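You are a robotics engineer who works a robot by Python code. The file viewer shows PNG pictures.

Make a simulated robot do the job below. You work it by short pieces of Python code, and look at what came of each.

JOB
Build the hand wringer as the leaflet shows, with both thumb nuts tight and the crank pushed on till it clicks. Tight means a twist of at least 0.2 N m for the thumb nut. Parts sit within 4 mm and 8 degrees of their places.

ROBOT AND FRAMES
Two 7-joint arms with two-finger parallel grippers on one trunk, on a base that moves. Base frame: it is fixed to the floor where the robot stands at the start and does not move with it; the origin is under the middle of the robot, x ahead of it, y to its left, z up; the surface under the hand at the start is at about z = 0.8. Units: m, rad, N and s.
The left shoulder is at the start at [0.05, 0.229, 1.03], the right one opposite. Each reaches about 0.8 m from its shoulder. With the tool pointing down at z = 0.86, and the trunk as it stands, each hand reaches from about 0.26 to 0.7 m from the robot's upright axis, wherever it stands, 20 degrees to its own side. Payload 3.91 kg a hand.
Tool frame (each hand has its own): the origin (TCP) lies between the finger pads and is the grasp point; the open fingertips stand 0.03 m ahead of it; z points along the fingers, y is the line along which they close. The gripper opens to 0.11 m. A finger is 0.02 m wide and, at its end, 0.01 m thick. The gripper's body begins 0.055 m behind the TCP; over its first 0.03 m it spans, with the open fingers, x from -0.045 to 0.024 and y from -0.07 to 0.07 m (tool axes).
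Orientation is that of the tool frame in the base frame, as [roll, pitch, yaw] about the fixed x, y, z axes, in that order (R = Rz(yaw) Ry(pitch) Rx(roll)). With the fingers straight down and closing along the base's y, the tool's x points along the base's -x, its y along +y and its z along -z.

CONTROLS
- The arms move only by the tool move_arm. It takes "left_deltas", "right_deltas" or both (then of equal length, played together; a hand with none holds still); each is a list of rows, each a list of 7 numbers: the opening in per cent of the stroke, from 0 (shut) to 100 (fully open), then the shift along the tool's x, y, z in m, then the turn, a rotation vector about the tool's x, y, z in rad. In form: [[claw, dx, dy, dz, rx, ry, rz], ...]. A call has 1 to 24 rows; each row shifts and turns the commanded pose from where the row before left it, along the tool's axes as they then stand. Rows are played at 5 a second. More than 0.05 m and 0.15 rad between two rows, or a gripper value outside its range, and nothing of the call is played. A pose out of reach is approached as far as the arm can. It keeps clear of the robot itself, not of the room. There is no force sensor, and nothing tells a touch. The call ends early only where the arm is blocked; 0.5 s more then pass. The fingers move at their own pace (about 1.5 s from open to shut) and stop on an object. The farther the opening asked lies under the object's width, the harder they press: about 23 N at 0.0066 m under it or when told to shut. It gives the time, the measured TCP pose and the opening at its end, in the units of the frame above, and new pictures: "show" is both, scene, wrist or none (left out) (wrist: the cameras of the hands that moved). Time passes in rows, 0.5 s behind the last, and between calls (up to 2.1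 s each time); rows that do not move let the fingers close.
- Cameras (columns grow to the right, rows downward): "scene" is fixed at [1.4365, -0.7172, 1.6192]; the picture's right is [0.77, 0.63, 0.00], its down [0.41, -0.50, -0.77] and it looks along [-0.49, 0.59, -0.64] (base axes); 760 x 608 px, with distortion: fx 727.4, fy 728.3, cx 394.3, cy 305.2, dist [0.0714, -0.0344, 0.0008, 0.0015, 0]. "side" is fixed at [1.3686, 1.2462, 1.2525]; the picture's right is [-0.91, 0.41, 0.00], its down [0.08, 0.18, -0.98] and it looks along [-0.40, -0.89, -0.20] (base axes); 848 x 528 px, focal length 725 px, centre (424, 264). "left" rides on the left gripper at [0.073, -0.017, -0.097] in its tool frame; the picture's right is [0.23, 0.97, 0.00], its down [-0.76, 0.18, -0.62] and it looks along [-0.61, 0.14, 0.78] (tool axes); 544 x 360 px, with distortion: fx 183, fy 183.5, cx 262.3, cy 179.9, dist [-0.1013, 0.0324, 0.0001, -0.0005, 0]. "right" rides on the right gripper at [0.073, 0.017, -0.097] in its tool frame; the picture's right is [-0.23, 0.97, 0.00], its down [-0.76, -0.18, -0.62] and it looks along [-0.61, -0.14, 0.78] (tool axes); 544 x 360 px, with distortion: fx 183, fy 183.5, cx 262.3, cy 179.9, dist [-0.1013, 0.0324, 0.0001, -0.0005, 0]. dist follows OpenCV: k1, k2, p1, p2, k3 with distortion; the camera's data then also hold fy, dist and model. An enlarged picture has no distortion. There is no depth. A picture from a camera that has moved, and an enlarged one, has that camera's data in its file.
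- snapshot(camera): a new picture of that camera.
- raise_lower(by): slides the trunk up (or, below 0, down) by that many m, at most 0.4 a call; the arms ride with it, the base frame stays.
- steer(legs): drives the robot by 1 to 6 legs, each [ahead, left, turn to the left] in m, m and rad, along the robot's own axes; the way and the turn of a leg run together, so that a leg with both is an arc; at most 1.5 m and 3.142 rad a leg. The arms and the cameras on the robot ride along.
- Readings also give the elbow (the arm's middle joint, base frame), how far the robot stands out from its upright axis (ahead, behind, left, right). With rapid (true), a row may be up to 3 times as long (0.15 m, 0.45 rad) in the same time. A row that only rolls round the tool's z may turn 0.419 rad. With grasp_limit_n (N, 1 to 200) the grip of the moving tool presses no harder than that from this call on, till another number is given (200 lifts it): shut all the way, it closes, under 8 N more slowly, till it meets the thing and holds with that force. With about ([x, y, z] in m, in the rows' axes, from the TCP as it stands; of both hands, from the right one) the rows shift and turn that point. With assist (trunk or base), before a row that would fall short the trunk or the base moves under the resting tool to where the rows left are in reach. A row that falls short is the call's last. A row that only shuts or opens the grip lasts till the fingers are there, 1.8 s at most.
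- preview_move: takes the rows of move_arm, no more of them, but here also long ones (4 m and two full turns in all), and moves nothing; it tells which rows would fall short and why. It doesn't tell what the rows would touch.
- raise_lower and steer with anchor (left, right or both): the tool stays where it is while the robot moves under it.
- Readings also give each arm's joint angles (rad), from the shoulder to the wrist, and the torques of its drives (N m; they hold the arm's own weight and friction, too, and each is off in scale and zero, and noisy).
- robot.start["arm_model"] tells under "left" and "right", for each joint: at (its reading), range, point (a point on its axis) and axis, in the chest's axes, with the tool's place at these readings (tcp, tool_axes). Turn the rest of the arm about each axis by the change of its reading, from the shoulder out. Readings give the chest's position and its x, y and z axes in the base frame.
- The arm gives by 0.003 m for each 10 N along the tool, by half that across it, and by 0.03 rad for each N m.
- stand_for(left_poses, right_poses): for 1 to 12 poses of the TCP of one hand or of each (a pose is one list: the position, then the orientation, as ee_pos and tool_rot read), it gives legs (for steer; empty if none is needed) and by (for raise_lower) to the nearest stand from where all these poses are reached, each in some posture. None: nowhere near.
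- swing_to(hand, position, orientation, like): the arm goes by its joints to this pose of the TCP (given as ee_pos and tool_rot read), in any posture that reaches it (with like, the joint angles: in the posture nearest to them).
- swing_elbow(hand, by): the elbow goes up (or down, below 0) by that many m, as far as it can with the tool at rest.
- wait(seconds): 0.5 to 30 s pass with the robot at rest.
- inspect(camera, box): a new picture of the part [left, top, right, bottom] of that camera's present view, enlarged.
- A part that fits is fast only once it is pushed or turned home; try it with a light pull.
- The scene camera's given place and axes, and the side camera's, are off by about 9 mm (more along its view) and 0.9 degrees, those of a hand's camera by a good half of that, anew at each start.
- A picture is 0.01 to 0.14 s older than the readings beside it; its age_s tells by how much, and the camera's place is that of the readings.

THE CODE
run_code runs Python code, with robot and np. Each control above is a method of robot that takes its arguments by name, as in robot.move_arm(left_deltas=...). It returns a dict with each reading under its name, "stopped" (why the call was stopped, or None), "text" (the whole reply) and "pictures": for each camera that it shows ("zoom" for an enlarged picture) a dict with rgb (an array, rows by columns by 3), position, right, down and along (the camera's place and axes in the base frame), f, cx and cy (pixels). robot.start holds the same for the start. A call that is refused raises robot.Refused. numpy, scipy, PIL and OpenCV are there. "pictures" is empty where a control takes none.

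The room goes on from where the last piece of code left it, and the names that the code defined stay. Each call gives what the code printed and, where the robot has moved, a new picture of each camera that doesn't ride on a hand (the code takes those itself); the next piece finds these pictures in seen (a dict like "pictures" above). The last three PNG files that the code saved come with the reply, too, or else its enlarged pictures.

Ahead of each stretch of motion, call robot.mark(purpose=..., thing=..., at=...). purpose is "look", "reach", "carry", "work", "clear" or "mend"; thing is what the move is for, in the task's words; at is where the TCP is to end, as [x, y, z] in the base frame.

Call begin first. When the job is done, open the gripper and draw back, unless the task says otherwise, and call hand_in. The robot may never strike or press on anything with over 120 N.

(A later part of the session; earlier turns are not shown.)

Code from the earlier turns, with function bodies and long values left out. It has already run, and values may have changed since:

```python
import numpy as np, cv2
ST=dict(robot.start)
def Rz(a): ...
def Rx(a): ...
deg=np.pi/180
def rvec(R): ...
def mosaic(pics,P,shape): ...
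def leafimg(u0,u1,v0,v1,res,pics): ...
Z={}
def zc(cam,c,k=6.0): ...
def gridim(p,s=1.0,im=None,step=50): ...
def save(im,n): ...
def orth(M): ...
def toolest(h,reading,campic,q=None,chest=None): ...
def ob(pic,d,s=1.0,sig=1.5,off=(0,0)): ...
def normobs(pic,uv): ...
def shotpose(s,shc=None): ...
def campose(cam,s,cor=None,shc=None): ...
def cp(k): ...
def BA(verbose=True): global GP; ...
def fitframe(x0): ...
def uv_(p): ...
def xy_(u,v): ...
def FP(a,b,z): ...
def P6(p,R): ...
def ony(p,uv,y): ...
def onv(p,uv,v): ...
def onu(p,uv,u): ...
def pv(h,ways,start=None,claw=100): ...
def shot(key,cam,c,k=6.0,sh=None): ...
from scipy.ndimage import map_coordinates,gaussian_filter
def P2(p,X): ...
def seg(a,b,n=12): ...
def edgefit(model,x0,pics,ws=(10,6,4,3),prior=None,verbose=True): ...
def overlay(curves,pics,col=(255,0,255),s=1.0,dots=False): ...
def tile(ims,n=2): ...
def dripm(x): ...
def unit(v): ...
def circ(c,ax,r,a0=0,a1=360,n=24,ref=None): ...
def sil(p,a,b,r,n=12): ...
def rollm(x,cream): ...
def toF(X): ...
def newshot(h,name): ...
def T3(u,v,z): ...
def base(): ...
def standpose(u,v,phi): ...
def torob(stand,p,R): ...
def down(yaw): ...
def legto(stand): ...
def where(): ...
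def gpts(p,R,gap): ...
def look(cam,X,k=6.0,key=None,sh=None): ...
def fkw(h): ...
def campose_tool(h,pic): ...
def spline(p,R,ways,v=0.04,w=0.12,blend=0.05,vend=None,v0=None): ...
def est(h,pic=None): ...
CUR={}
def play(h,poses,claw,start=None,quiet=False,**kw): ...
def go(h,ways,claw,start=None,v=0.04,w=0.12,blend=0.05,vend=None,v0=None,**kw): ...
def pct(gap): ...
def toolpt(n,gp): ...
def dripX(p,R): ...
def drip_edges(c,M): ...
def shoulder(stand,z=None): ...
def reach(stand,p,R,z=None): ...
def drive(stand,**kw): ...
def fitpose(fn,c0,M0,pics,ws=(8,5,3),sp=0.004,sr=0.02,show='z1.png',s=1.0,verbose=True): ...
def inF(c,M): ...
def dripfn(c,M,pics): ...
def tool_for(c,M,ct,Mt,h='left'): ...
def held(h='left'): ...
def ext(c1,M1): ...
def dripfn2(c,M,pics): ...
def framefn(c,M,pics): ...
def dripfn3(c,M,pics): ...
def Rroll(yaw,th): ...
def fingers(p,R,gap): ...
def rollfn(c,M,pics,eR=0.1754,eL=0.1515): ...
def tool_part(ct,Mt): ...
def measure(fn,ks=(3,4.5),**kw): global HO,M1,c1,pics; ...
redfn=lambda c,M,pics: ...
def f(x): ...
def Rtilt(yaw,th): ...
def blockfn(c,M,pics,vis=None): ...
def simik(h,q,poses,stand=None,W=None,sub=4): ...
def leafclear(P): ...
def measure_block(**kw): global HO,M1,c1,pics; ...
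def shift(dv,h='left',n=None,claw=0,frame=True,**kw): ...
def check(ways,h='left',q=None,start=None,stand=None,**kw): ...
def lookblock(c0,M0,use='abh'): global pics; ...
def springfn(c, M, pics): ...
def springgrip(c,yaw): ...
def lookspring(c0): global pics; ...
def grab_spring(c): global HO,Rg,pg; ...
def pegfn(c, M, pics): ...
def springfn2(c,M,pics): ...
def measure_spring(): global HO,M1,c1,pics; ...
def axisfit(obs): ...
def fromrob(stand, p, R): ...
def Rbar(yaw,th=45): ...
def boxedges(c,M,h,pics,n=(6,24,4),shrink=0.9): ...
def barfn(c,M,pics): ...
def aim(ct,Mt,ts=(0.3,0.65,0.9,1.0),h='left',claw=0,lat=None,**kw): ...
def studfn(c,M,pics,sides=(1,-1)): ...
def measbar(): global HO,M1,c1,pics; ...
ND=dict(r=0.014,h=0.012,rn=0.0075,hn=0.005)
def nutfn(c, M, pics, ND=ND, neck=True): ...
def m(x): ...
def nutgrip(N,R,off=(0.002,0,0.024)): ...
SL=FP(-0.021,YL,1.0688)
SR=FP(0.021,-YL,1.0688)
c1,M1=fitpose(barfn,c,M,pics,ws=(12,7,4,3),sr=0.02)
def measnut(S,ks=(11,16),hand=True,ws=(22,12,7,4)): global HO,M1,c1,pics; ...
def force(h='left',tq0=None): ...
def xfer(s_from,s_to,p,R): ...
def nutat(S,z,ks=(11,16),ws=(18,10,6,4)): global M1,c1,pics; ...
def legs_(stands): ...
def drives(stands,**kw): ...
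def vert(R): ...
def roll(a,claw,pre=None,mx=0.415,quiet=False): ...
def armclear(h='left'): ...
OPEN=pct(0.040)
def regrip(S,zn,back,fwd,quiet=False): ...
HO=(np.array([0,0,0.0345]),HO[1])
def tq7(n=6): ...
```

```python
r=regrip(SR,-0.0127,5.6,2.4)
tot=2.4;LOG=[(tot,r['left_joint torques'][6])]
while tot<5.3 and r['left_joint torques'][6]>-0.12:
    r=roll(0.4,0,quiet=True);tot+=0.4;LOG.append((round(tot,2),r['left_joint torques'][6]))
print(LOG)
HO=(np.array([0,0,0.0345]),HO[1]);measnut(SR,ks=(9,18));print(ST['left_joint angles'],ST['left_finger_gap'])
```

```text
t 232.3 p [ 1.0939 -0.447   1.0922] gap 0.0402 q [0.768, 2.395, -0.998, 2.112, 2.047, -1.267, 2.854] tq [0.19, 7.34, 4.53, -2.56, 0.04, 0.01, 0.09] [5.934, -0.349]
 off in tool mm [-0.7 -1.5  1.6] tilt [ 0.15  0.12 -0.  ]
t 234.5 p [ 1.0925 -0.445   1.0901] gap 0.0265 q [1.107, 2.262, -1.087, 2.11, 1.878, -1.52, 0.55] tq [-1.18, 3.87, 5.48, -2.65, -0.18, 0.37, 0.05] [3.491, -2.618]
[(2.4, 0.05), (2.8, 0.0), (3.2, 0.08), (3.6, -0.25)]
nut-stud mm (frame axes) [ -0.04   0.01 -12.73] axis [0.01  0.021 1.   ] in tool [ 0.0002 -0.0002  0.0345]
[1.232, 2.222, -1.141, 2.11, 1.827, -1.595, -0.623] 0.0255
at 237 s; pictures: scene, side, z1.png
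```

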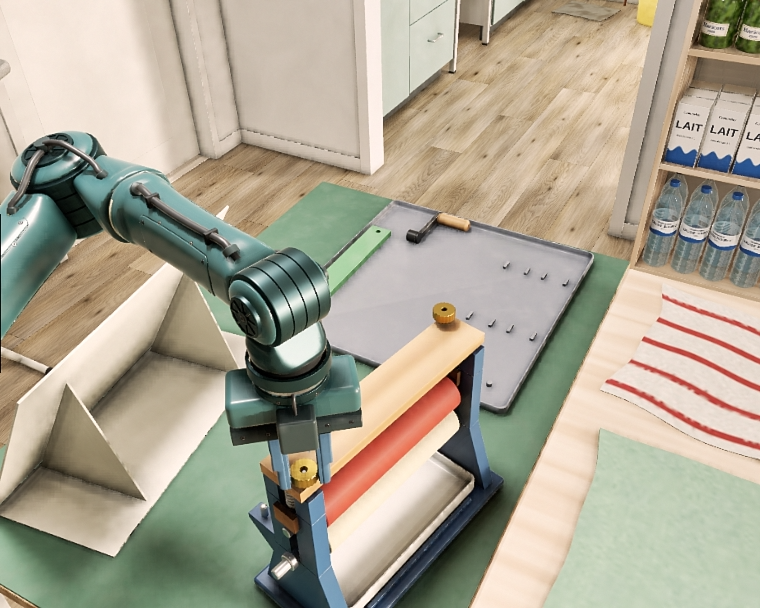

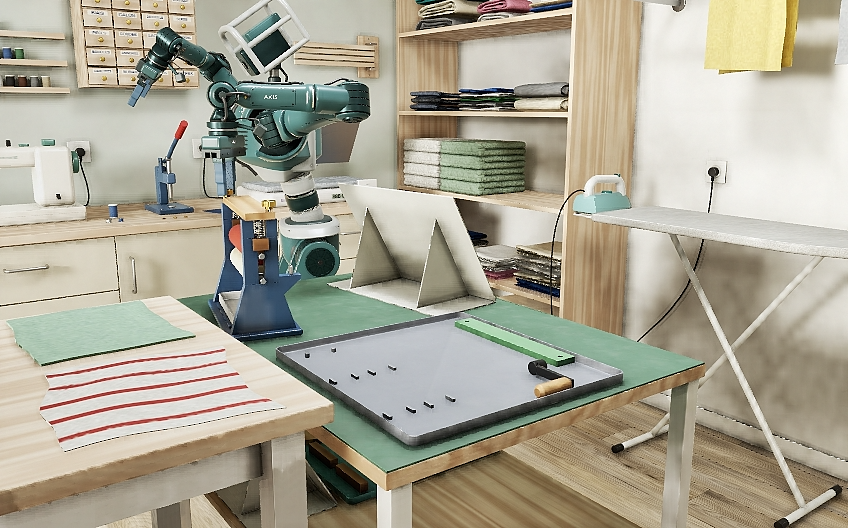

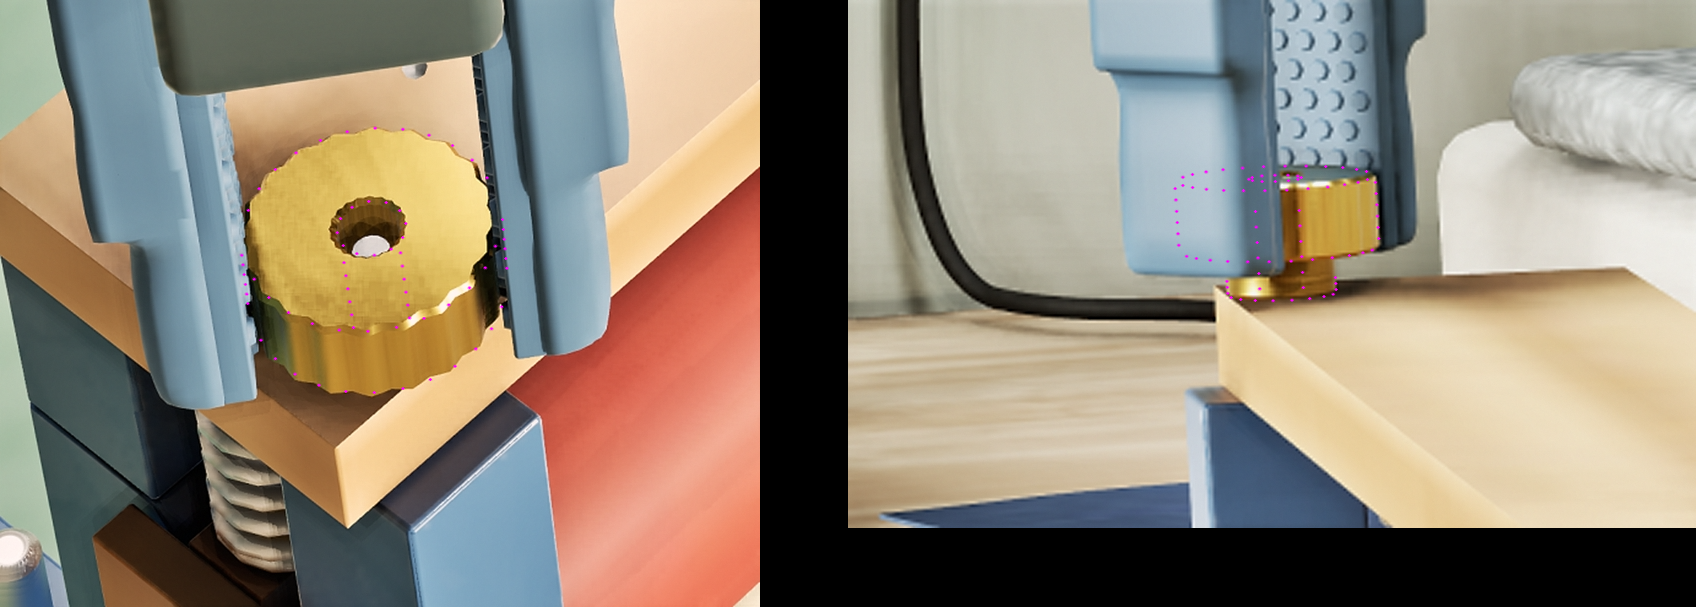

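```python
im0=Z['tmp_scene']['rgb'].copy()
r=roll(0.13,0)
measnut(SR,ks=(9,18))
save(tile([im0,Z['tmp_scene']['rgb']]),'z1.png')
p,R=shotpose(CUR['left'])
# plan the move to the left nut
for back in (3.6,3.9,4.2):
    Rl=R@Rz(-back);pl=SL+[0,0,-0.0091+0.0345]
    ways=[(p+[0,0,0.04],R@Rz(-0.5)),(0.5*(p+pl)+[0,0,0.055],R@Rz(-back/2)),(pl+[0,0,0.04],R@Rz(-back+0.5)),(pl,Rl)]
    o=check(ways,blend=0.03)
    o2=simik('left',o[-1][0],[(pl,Rl@Rz(a)) for a in np.linspace(0,5.6,60)]);print('fwd',o2[-1][0].round(2),min(leafclear(a[1]) for a in o2),o2[-1][1][3].round(3))
```

```text
t 237.1 p [ 1.0941 -0.4448  1.0907] gap 0.026 q [1.262, 2.215, -1.152, 2.11, 1.817, -1.618, -0.747] tq [-0.66, 3.54, 4.89, -1.77, -0.2, 0.0, -0.23] [2.269, -4.014]
nut-stud mm (frame axes) [ -0.07  -0.44 -12.61] axis [0.005 0.027 1.   ] in tool [-0.0003 -0.001   0.0345]
leaf clear 0.134 ik err 0.0 limit margin [1.71 0.31 1.42 0.4  0.9  0.31 1.13] end q [ 0.82  2.   -1.14  0.9   1.96 -1.55  1.88] elbow [ 0.883 -0.418  1.284]
fwd [ 1.24  1.92 -1.16  0.9   1.6  -1.72 -3.  ] 0.143 [ 0.878 -0.41   1.239]
leaf clear 0.134 ik err 0.0 limit margin [1.71 0.31 1.42 0.4  0.86 0.32 0.83] end q [ 0.78  2.   -1.14  0.9   2.01 -1.53  2.17] elbow [ 0.885 -0.42   1.289]
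fwd [ 1.2   1.93 -1.15  0.9   1.63 -1.71 -3.  ] 0.144 [ 0.878 -0.411  1.243]
leaf clear 0.134 ik err 0.0 limit margin [1.71 0.3  1.42 0.4  0.81 0.32 0.54] end q [ 0.73  2.01 -1.14  0.9   2.05 -1.51  2.46] elbow [ 0.887 -0.421  1.294]
fwd [ 1.11  1.94 -1.14  0.9   1.7  -1.67 -3.  ] 0.147 [ 0.878 -0.412  1.252]
at 237 s; pictures: scene, side, z1.png
```

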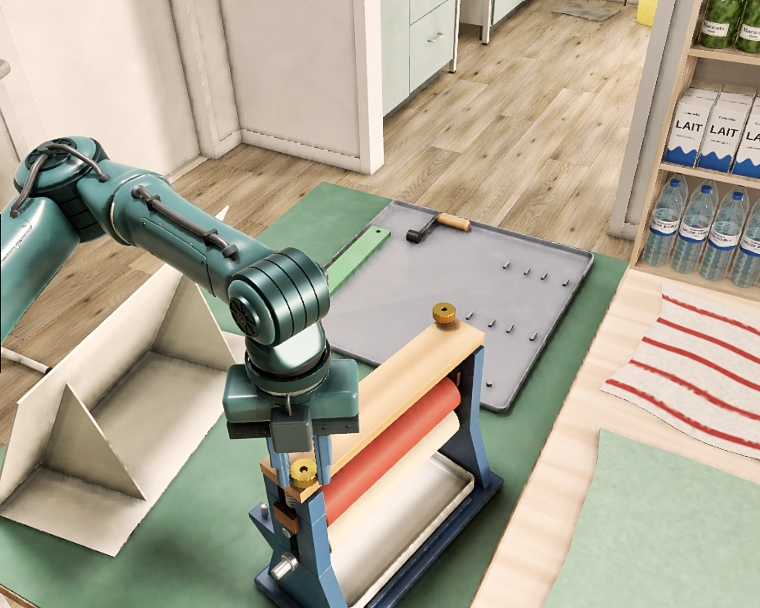

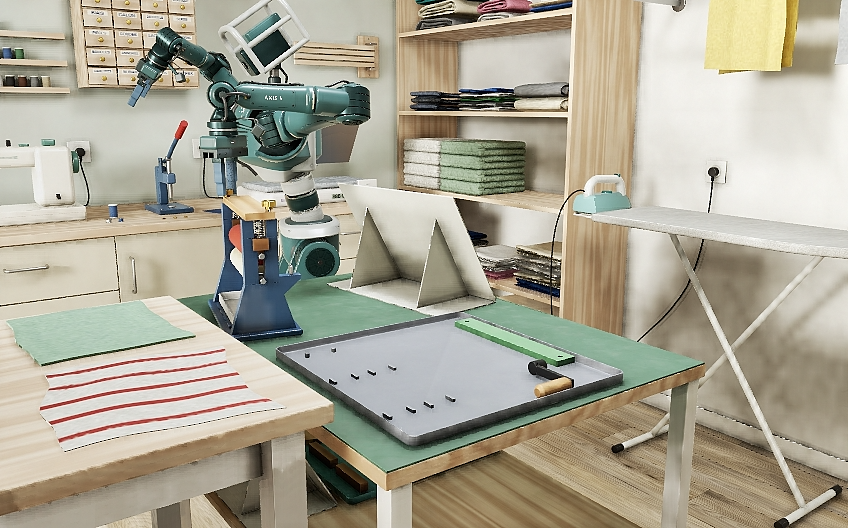

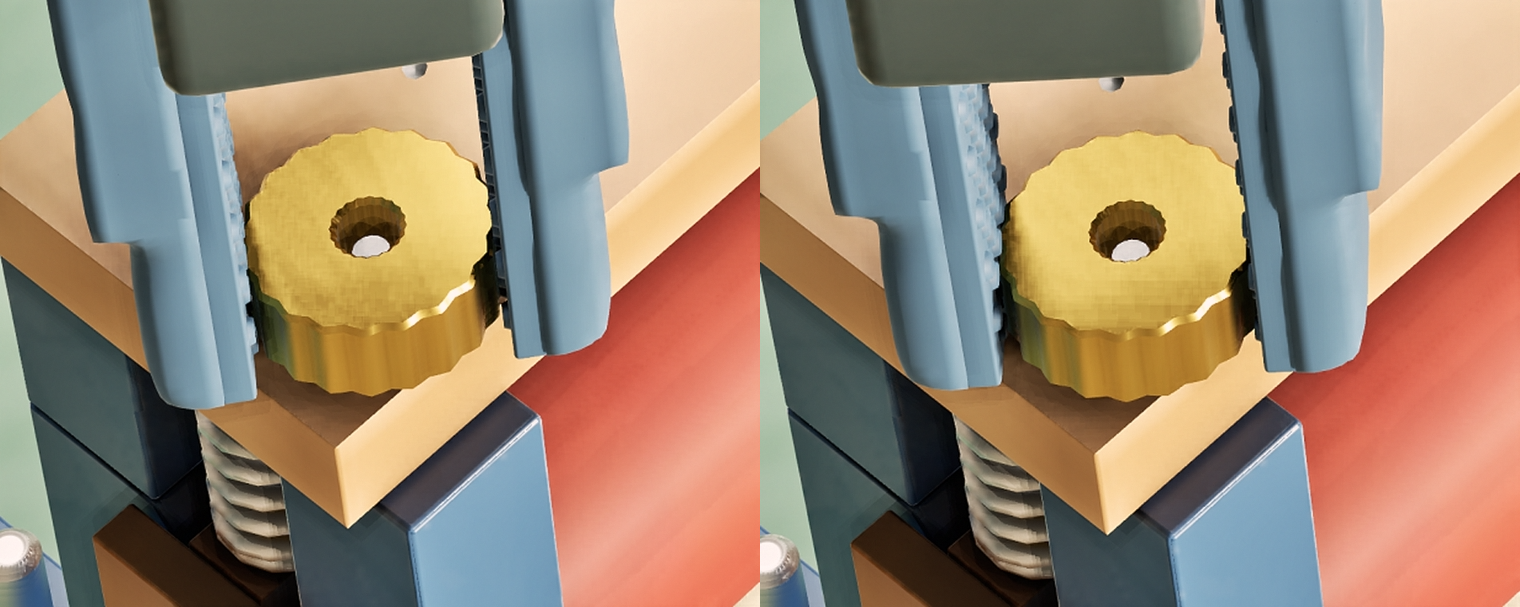

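```python
def teeth(c,P=None,N=None):
    P=P or look('scene',c+[0,0,0.012],12)
    im=gaussian_filter(P['rgb'].astype('f4'),(0.8,0.8,0));top=c+[0,0,ND['hn']+ND['h']]
    a=np.radians(np.arange(0,360,1.0));rr=np.linspace(0.0118,0.0150,40)
    X=top+np.stack([rr[None]*np.cos(a)[:,None],rr[None]*np.sin(a)[:,None],0*rr[None]*a[:,None]],-1)
    u=P2(P,X.reshape(-1,3)).reshape(360,40,2)
    V=np.stack([map_coordinates(im[...,k],[u[...,1],u[...,0]],order=1) for k in range(3)],-1)
    return V.transpose(1,0,2).astype('u1')
cN=SR+[0,0,-0.0127]
T=[teeth(cN)]
for i in range(2):
    r=roll(0.15,0);T.append(teeth(cN))
    if r['left_joint torques'][6]<-0.36: break
save(cv2.resize(np.vstack(T),None,fx=5,fy=3,interpolation=cv2.INTER_CUBIC),'z1.png')
save(Z['tmp_scene']['rgb'],'z2.png')
```

```text
t 237.6 p [ 1.0941 -0.4444  1.0906] gap 0.0258 q [1.271, 2.213, -1.155, 2.11, 1.813, -1.621, -0.895] tq [-0.32, 2.83, 5.33, -2.03, -0.51, 0.3, -0.13] [2.094, -4.189]
t 238.2 p [ 1.0941 -0.4445  1.0906] gap 0.0257 q [1.278, 2.21, -1.159, 2.107, 1.813, -1.63, -1.045] tq [-0.35, 2.31, 5.91, -2.23, -0.37, 0.21, -0.05] [1.92, -4.363]
at 238 s; pictures: scene, side, z1.png, z2.png
```

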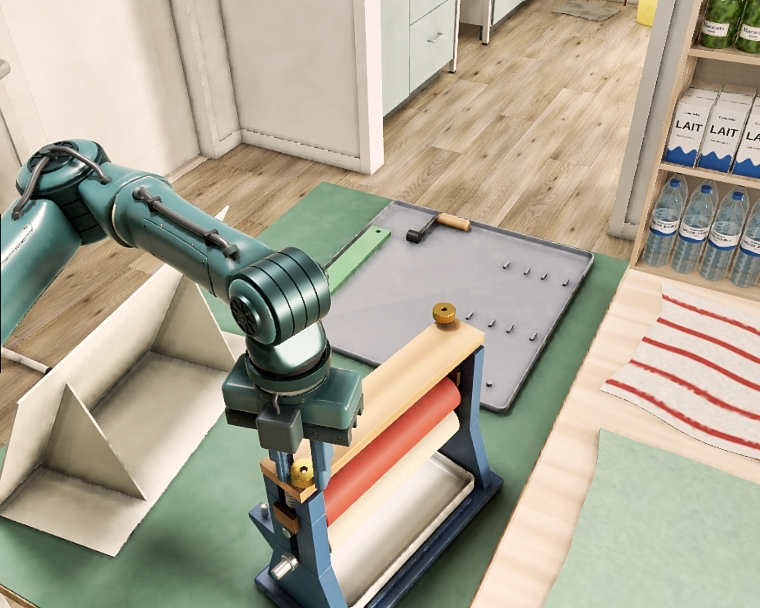

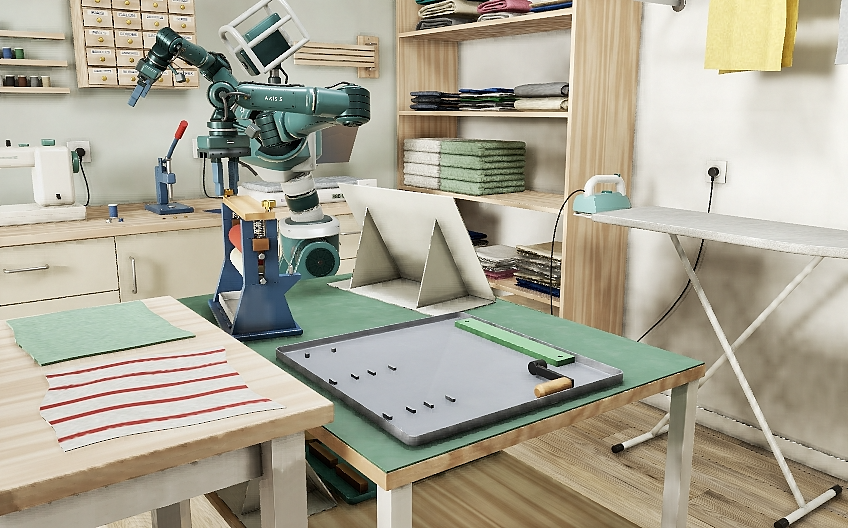

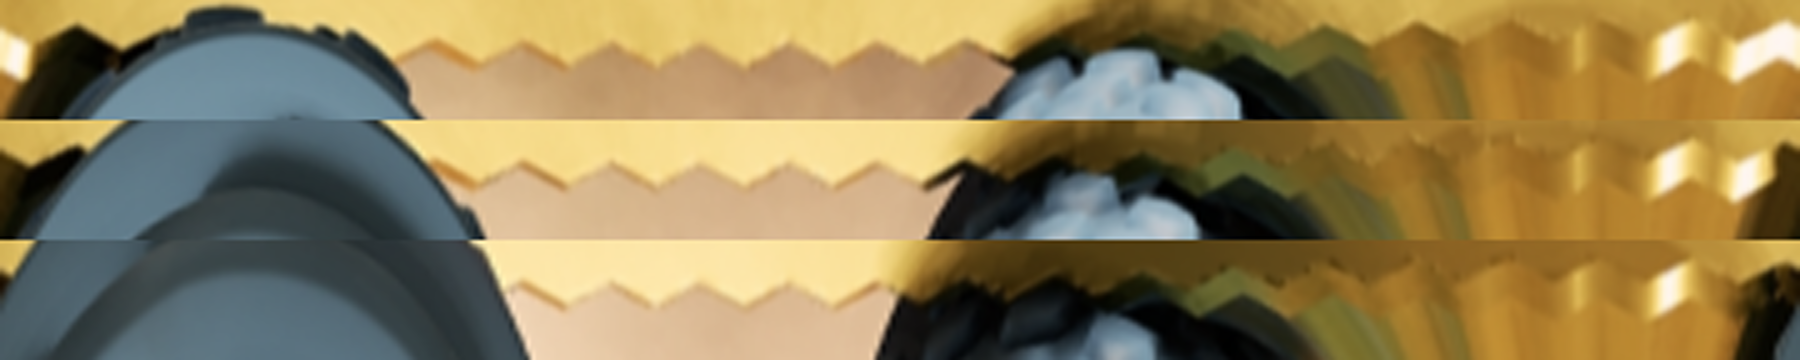

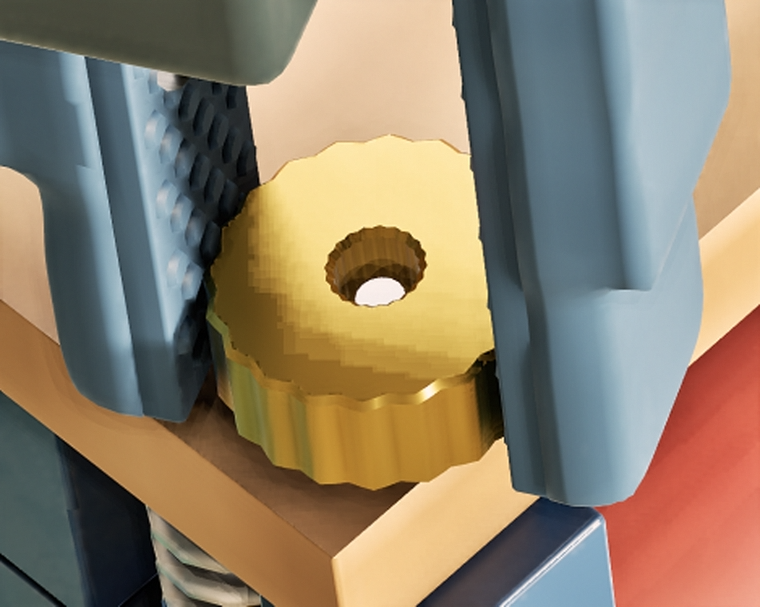

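```python
p,R=shotpose(CUR['left']);R=R.copy();back=4.8
pl=SL+[0,0,-0.0094+0.0345];Rl=vert(R@Rz(-back))
w=[(p+[0,0,0.045],R),(pl+[0,0,0.05],R),(pl+[0,0,0.016],R)]
ps=spline(p,R,w,v=0.03,blend=0.03,v0=[0.4,0.7],vend=[0.7,0.4])
n=len(ps);wt=np.r_[0.4,0.8,np.ones(n-4),0.7,0.3];aa=np.cumsum(wt)/wt.sum()*back;print(n,np.diff(aa).max())
ps=[(p,R)]+[(a,vert(R@Rz(-t))) for (a,b),t in zip(ps,aa)]
o=simik('left',ST['left_joint angles'],[(a,b) for a,b in ps]);print(o[-1][0],min(leafclear(a[1]) for a in o))
robot.mark(purpose='reach',thing='thumb nut',at=list(map(float,pl.round(3))))
r=play('left',ps,pct(0.044),rapid=True)
p,R=shotpose(CUR['left'])
pics={'a':look('scene',SL+[0,0,0.012],9),'b':look('side',SL+[0,0,0.012],12)}
save(tile(overlay(fingers(p,R,0.044)+nutfn(SL+[0,0,-0.0091],np.eye(3),pics),pics).values()),'z1.png')
```

```text
13 0.4285714285714288
[ 0.6262  2.0379 -1.1042  0.8754  2.1249 -1.5107  2.733 ] 0.132
t 241.6 rows 14 p [ 1.0567 -0.1738  1.1112] err mm [-1.3455  0.2834  1.298 ] rot err deg [ 0.024  -0.1218  0.2042] gap 0.0437 
 q [0.649, 2.032, -1.084, 0.866, 2.091, -1.534, 2.74] elb [0.8905, -0.4238, 1.3022] tq [0.26, 13.29, 3.86, -2.77, 0.01, 0.05, 0.02]
at 242 s; pictures: scene, side, z1.png
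```

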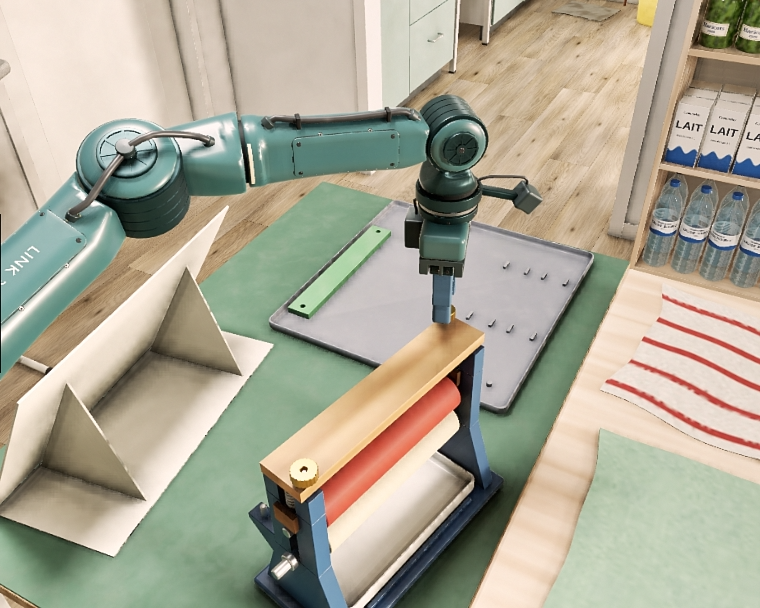

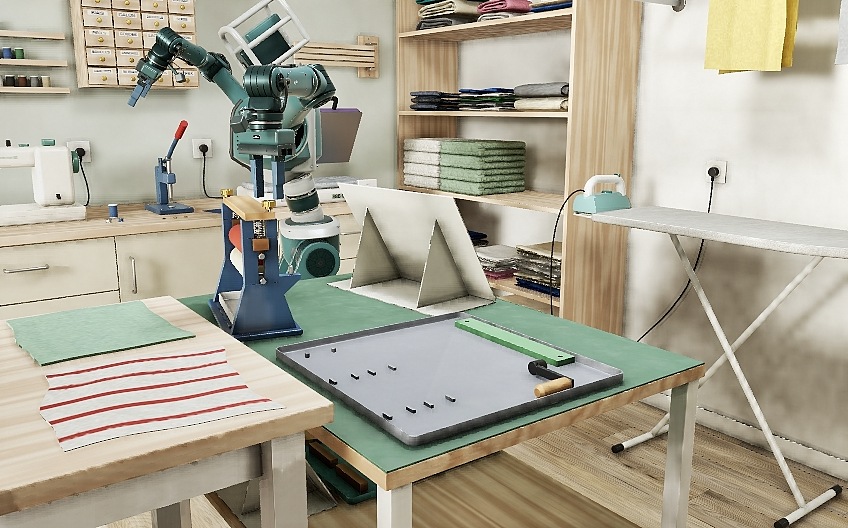

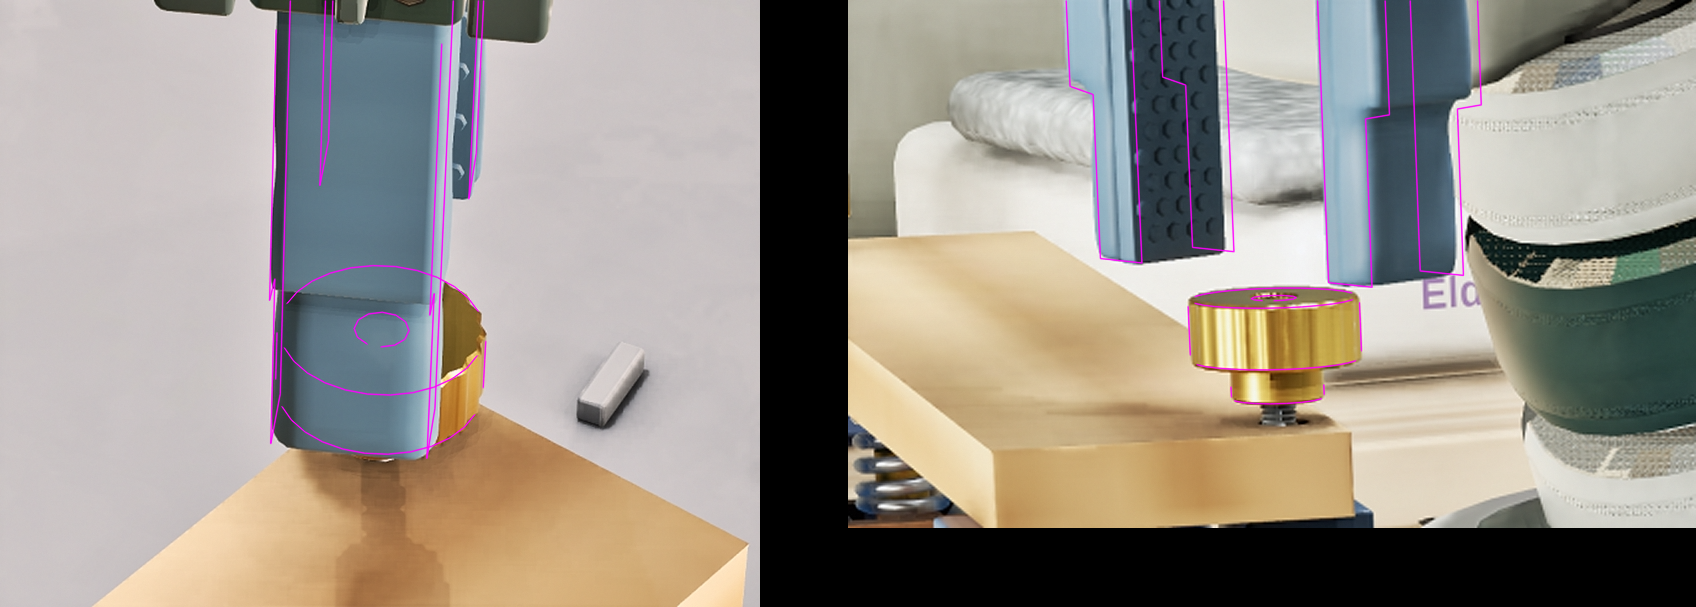

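```python
p,R=shotpose(CUR['left'])
d=pl-p;d[:2]*=0.55
r=play('left',[(p+d*np.array([l,l,t]),vert(R)) for t,l in ((0.4,0.7),(0.8,1),(1,1))],[pct(0.042),pct(0.04),pct(0.038)])
p,R=shotpose(CUR['left']);d=R.T@(pl-p);print('off in tool',d*1e3)
pics={'a':look('scene',SL+[0,0,0.004],10),'b':look('side',SL+[0,0,0.004],14)}
save(tile(overlay(fingers(p,R,0.038)+nutfn(SL+[0,0,-0.0091],np.eye(3),pics),pics).values()),'z2.png')
if np.abs(d).max()<0.0018:
    robot.mark(purpose='work',thing='thumb nut',at=list(map(float,(pl-[0,0,0.0035]).round(3))))
    pre=[[pct(0.038),*map(float,d*0.6),0,0,0]] if np.abs(d).max()>0.001 else []
    r=roll(5.2,0,pre=pre+[[0,0,0,0,0,0,0]])
    HO=(np.array([0,0,0.0345]),shotpose(CUR['left'])[1].T.copy());measnut(SL);print(armclear())
```

```text
t 242.7 rows 3 p [ 1.0593 -0.1746  1.0924] err mm [ 1.9296 -0.5794 -1.5393] rot err deg [ 0.072  -0.0961 -0.3249] gap 0.0386 
 q [0.681, 2.019, -1.138, 0.895, 2.091, -1.489, 2.751] elb [0.8905, -0.4232, 1.2958] tq [-0.88, 12.15, 4.27, -3.43, -0.03, -0.12, 0.03]
off in tool [-0.9193 -1.0522 -1.541 ]
t 246.5 p [ 1.0573 -0.1733  1.0936] gap 0.0262 q [1.052, 1.951, -1.126, 0.897, 1.735, -1.648, -2.4] tq [-0.49, 7.55, 6.03, -0.43, 0.54, -0.06, 0.0] [0.524, -5.411]
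nut-stud mm (frame axes) [-0.08 -0.21 -9.86] axis [0.003 0.016 1.   ] in tool [-0.0014  0.0006  0.0346]
(0.147, array([ 0.877, -0.413,  1.256]))
at 246 s; pictures: scene, side, z2.png, z1.png
```

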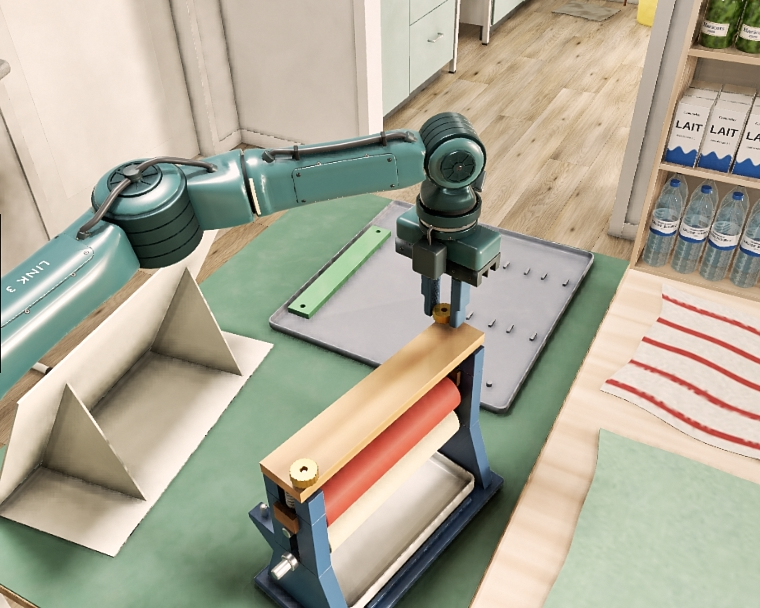

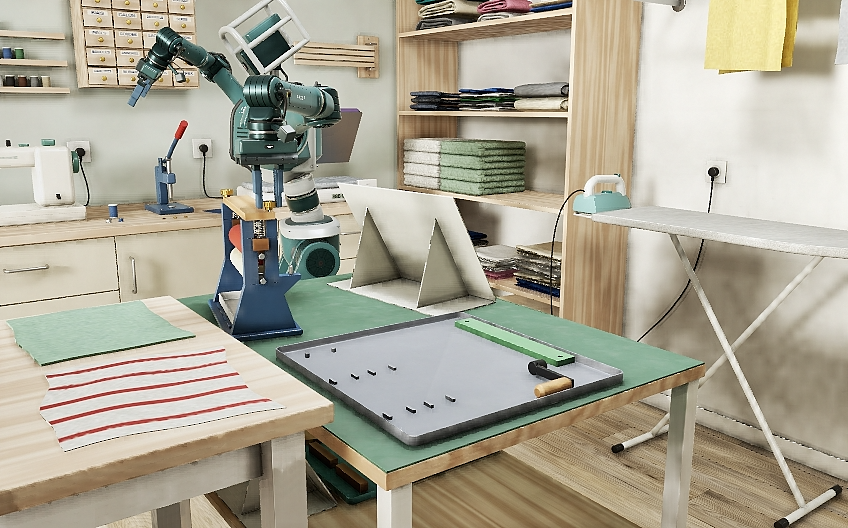

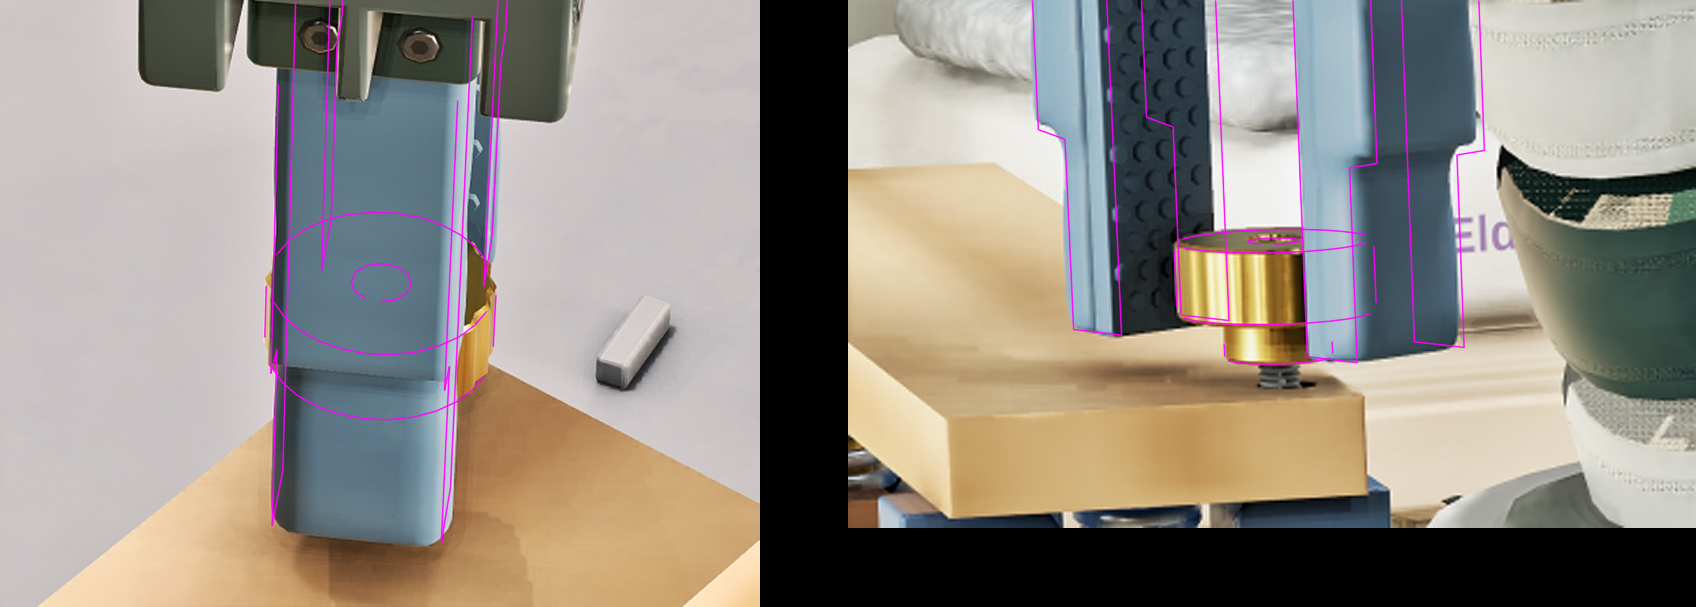

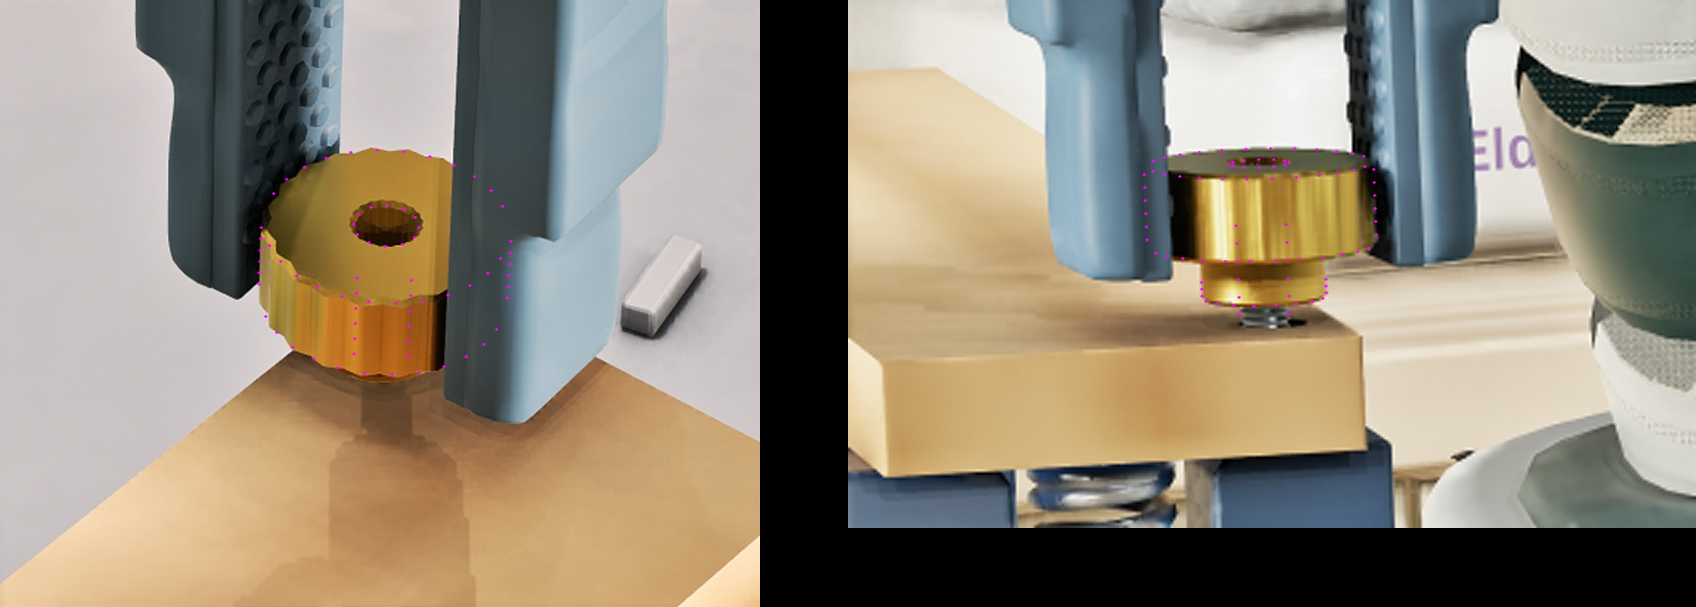

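```python
SLb=SL-[0.0005,0.0002,0]
for zn in (-0.0103,-0.0111,-0.0119):
    r=regrip(SLb,zn,5.2,5.2)
    HO=(np.array([0,0,0.0345]),shotpose(CUR['left'])[1].T.copy());measnut(SL);print(armclear())
    if r['left_joint torques'][6]<-0.1 or np.linalg.norm((c1-SL)[:2])>0.0012 or r['stopped']: break
```

```text
t 250.0 p [ 1.0591 -0.1739  1.0943] gap 0.04 q [0.675, 2.018, -1.134, 0.89, 2.087, -1.491, 2.754] tq [0.07, 13.08, 3.55, -2.71, 0.08, 0.07, 0.06] [5.76, -0.349]
 off in tool mm [-1.6 -0.5  1.3] tilt [-0.32  0.01  0.  ]
t 253.7 p [ 1.0577 -0.1743  1.0921] gap 0.026 q [1.089, 1.943, -1.143, 0.892, 1.721, -1.658, -2.4] tq [-0.15, 8.1, 5.15, -1.41, -0.05, 0.09, 0.04] [0.524, -5.411]
nut-stud mm (frame axes) [ -0.06  -0.19 -10.6 ] axis [0.004 0.013 1.   ] in tool [0.0001 0.0001 0.0339]
(0.147, array([ 0.878, -0.412,  1.253]))
t 257.3 p [ 1.0567 -0.1746  1.094 ] gap 0.0402 q [0.693, 2.021, -1.148, 0.895, 2.091, -1.491, 2.744] tq [0.15, 12.17, 3.98, -3.15, 0.01, -0.05, 0.11] [5.76, -0.349]
 off in tool mm [0.9 0.1 1.8] tilt [ 0.11 -0.07  0.  ]
t 261.1 p [ 1.0572 -0.1743  1.0907] gap 0.0259 q [1.047, 1.955, -1.14, 0.897, 1.758, -1.639, -2.4] tq [-0.55, 9.46, 5.47, -1.4, 0.17, 0.42, 0.12] [0.524, -5.411]
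nut-stud mm (frame axes) [ -0.09  -0.14 -11.46] axis [0.001 0.013 1.   ] in tool [0.     0.0006 0.0334]
(0.147, array([ 0.877, -0.414,  1.256]))
t 264.6 p [ 1.0577 -0.1739  1.0919] gap 0.0401 q [0.707, 2.012, -1.152, 0.894, 2.075, -1.492, 2.752] tq [-1.08, 12.73, 4.12, -2.41, -0.03, 0.04, 0.06] [5.76, -0.349]
 off in tool mm [-0.4  0.3  0.5] tilt [ 0.06 -0.    0.  ]
t 268.3 p [ 1.057  -0.1743  1.0917] gap 0.026 q [1.061, 1.95, -1.133, 0.892, 1.738, -1.651, -2.4] tq [-0.44, 8.08, 4.22, -1.39, -0.14, -0.11, 0.06] [0.524, -5.411]
nut-stud mm (frame axes) [ -0.04  -0.15 -12.28] axis [0.008 0.015 1.   ] in tool [-0.      0.0009  0.0352]
(0.146, array([ 0.877, -0.414,  1.255]))
at 268 s; pictures: scene, side, z1.png
```

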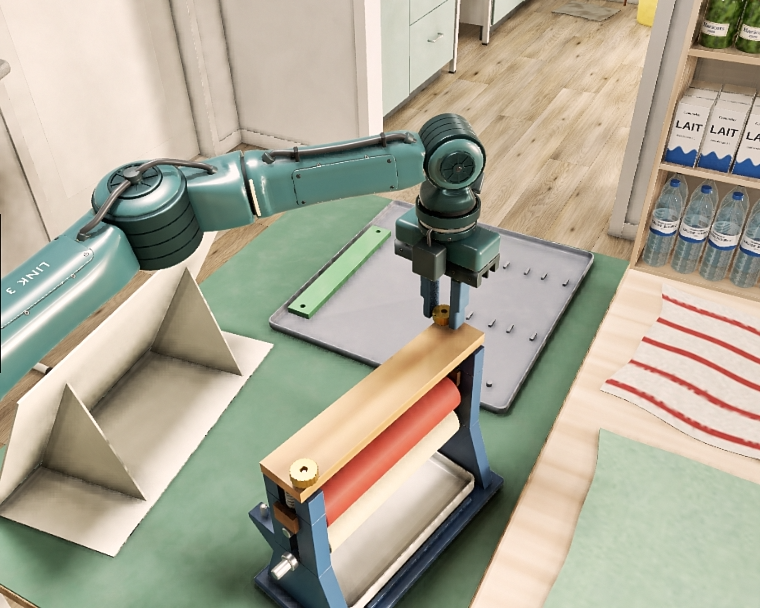

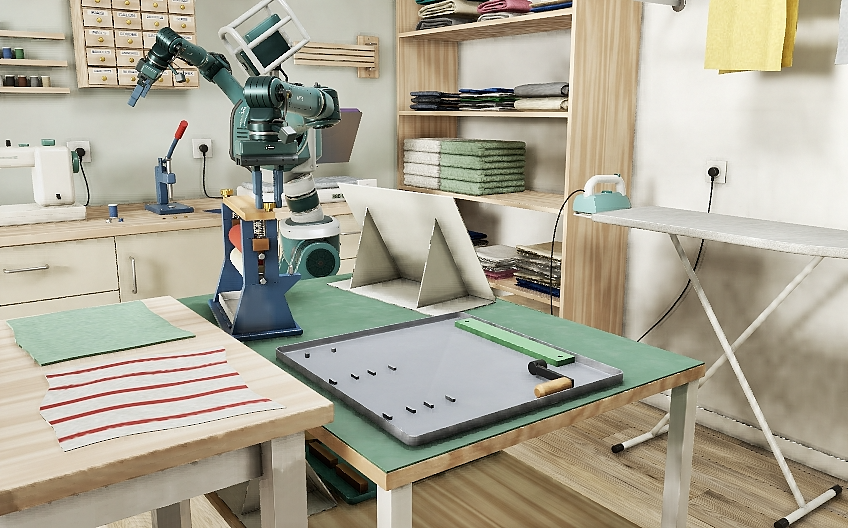

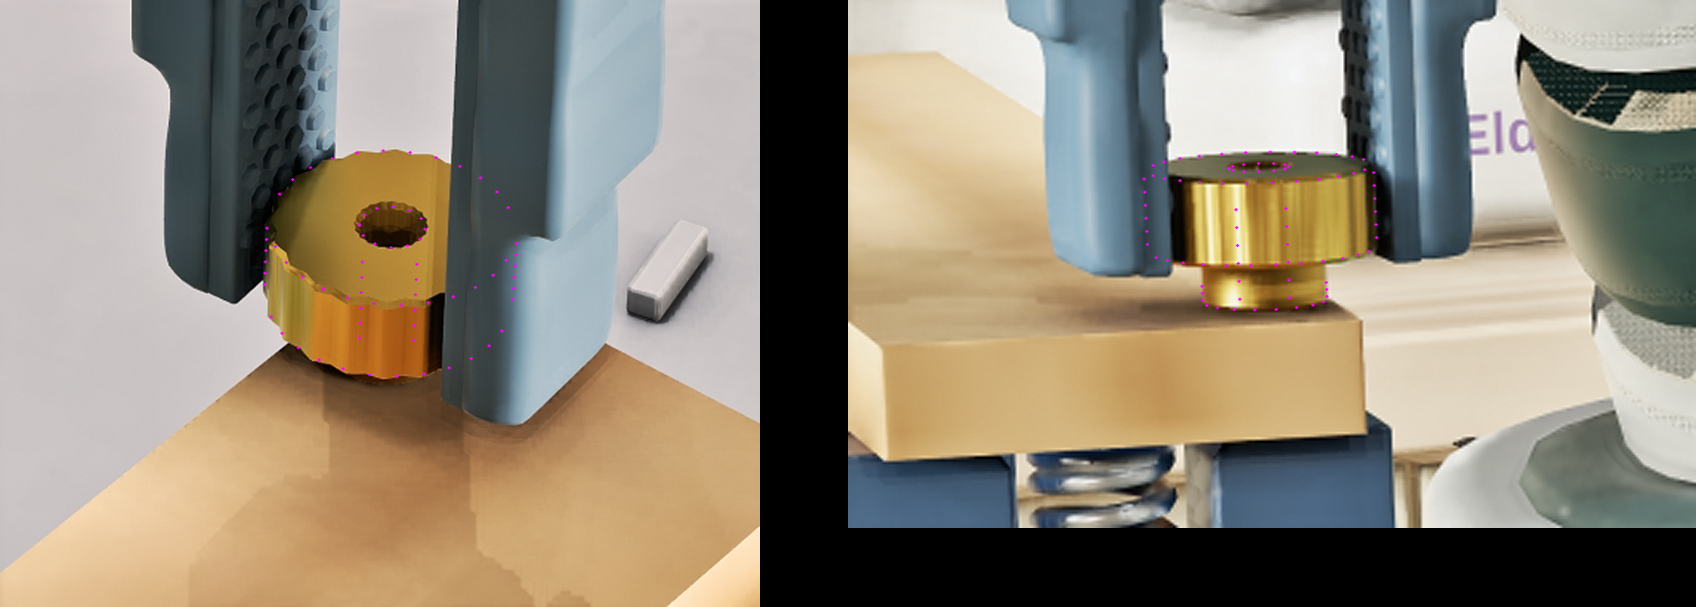

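```python
r=regrip(SLb,-0.0128,5.2,2.6)
cN=SL+[0,0,-0.0127]
tot=2.6;LOG=[(tot,r['left_joint torques'][6])]
while tot<4.6 and r['left_joint torques'][6]>-0.1:
    r=roll(0.3,0,quiet=True);tot+=0.3;LOG.append((round(tot,2),r['left_joint torques'][6]))
T=[teeth(cN)]
for i in range(2):
    r=roll(0.14,0,quiet=True);tot+=0.14;T.append(teeth(cN));LOG.append((round(tot,2),r['left_joint torques'][6],r['left_finger_gap']))
print(LOG)
save(cv2.resize(np.vstack(T),None,fx=5,fy=3,interpolation=cv2.INTER_CUBIC),'z2.png')
HO=(np.array([0,0,0.0345]),shotpose(CUR['left'])[1].T.copy());measnut(SL);print(ST['left_joint angles'])
```

```text
t 271.7 p [ 1.0584 -0.1743  1.091 ] gap 0.0397 q [0.705, 2.014, -1.138, 0.895, 2.063, -1.499, 2.754] tq [-0.06, 12.86, 3.48, -2.84, 0.11, 0.05, 0.07] [5.76, -0.349]
 off in tool mm [-0.8 -0.4  0.5] tilt [-0.22  0.04  0.  ]
t 274.8 p [ 1.0565 -0.1745  1.0908] gap 0.0257 q [0.944, 1.977, -1.138, 0.906, 1.848, -1.592, 0.197] tq [-1.02, 11.7, 5.31, -1.79, -0.09, -0.47, 0.11] [3.142, -2.793]
[(2.6, 0.11), (2.9, -0.15), (3.04, -0.18, 0.0258), (3.18, -0.34, 0.0258)]
nut-stud mm (frame axes) [ -0.07  -0.43 -12.79] axis [0.01  0.016 1.   ] in tool [-0.0007 -0.0014  0.0352]
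[0.949, 1.97, -1.133, 0.901, 1.834, -1.6, -0.37]
at 277 s; pictures: scene, side, z2.png, z1.png
```

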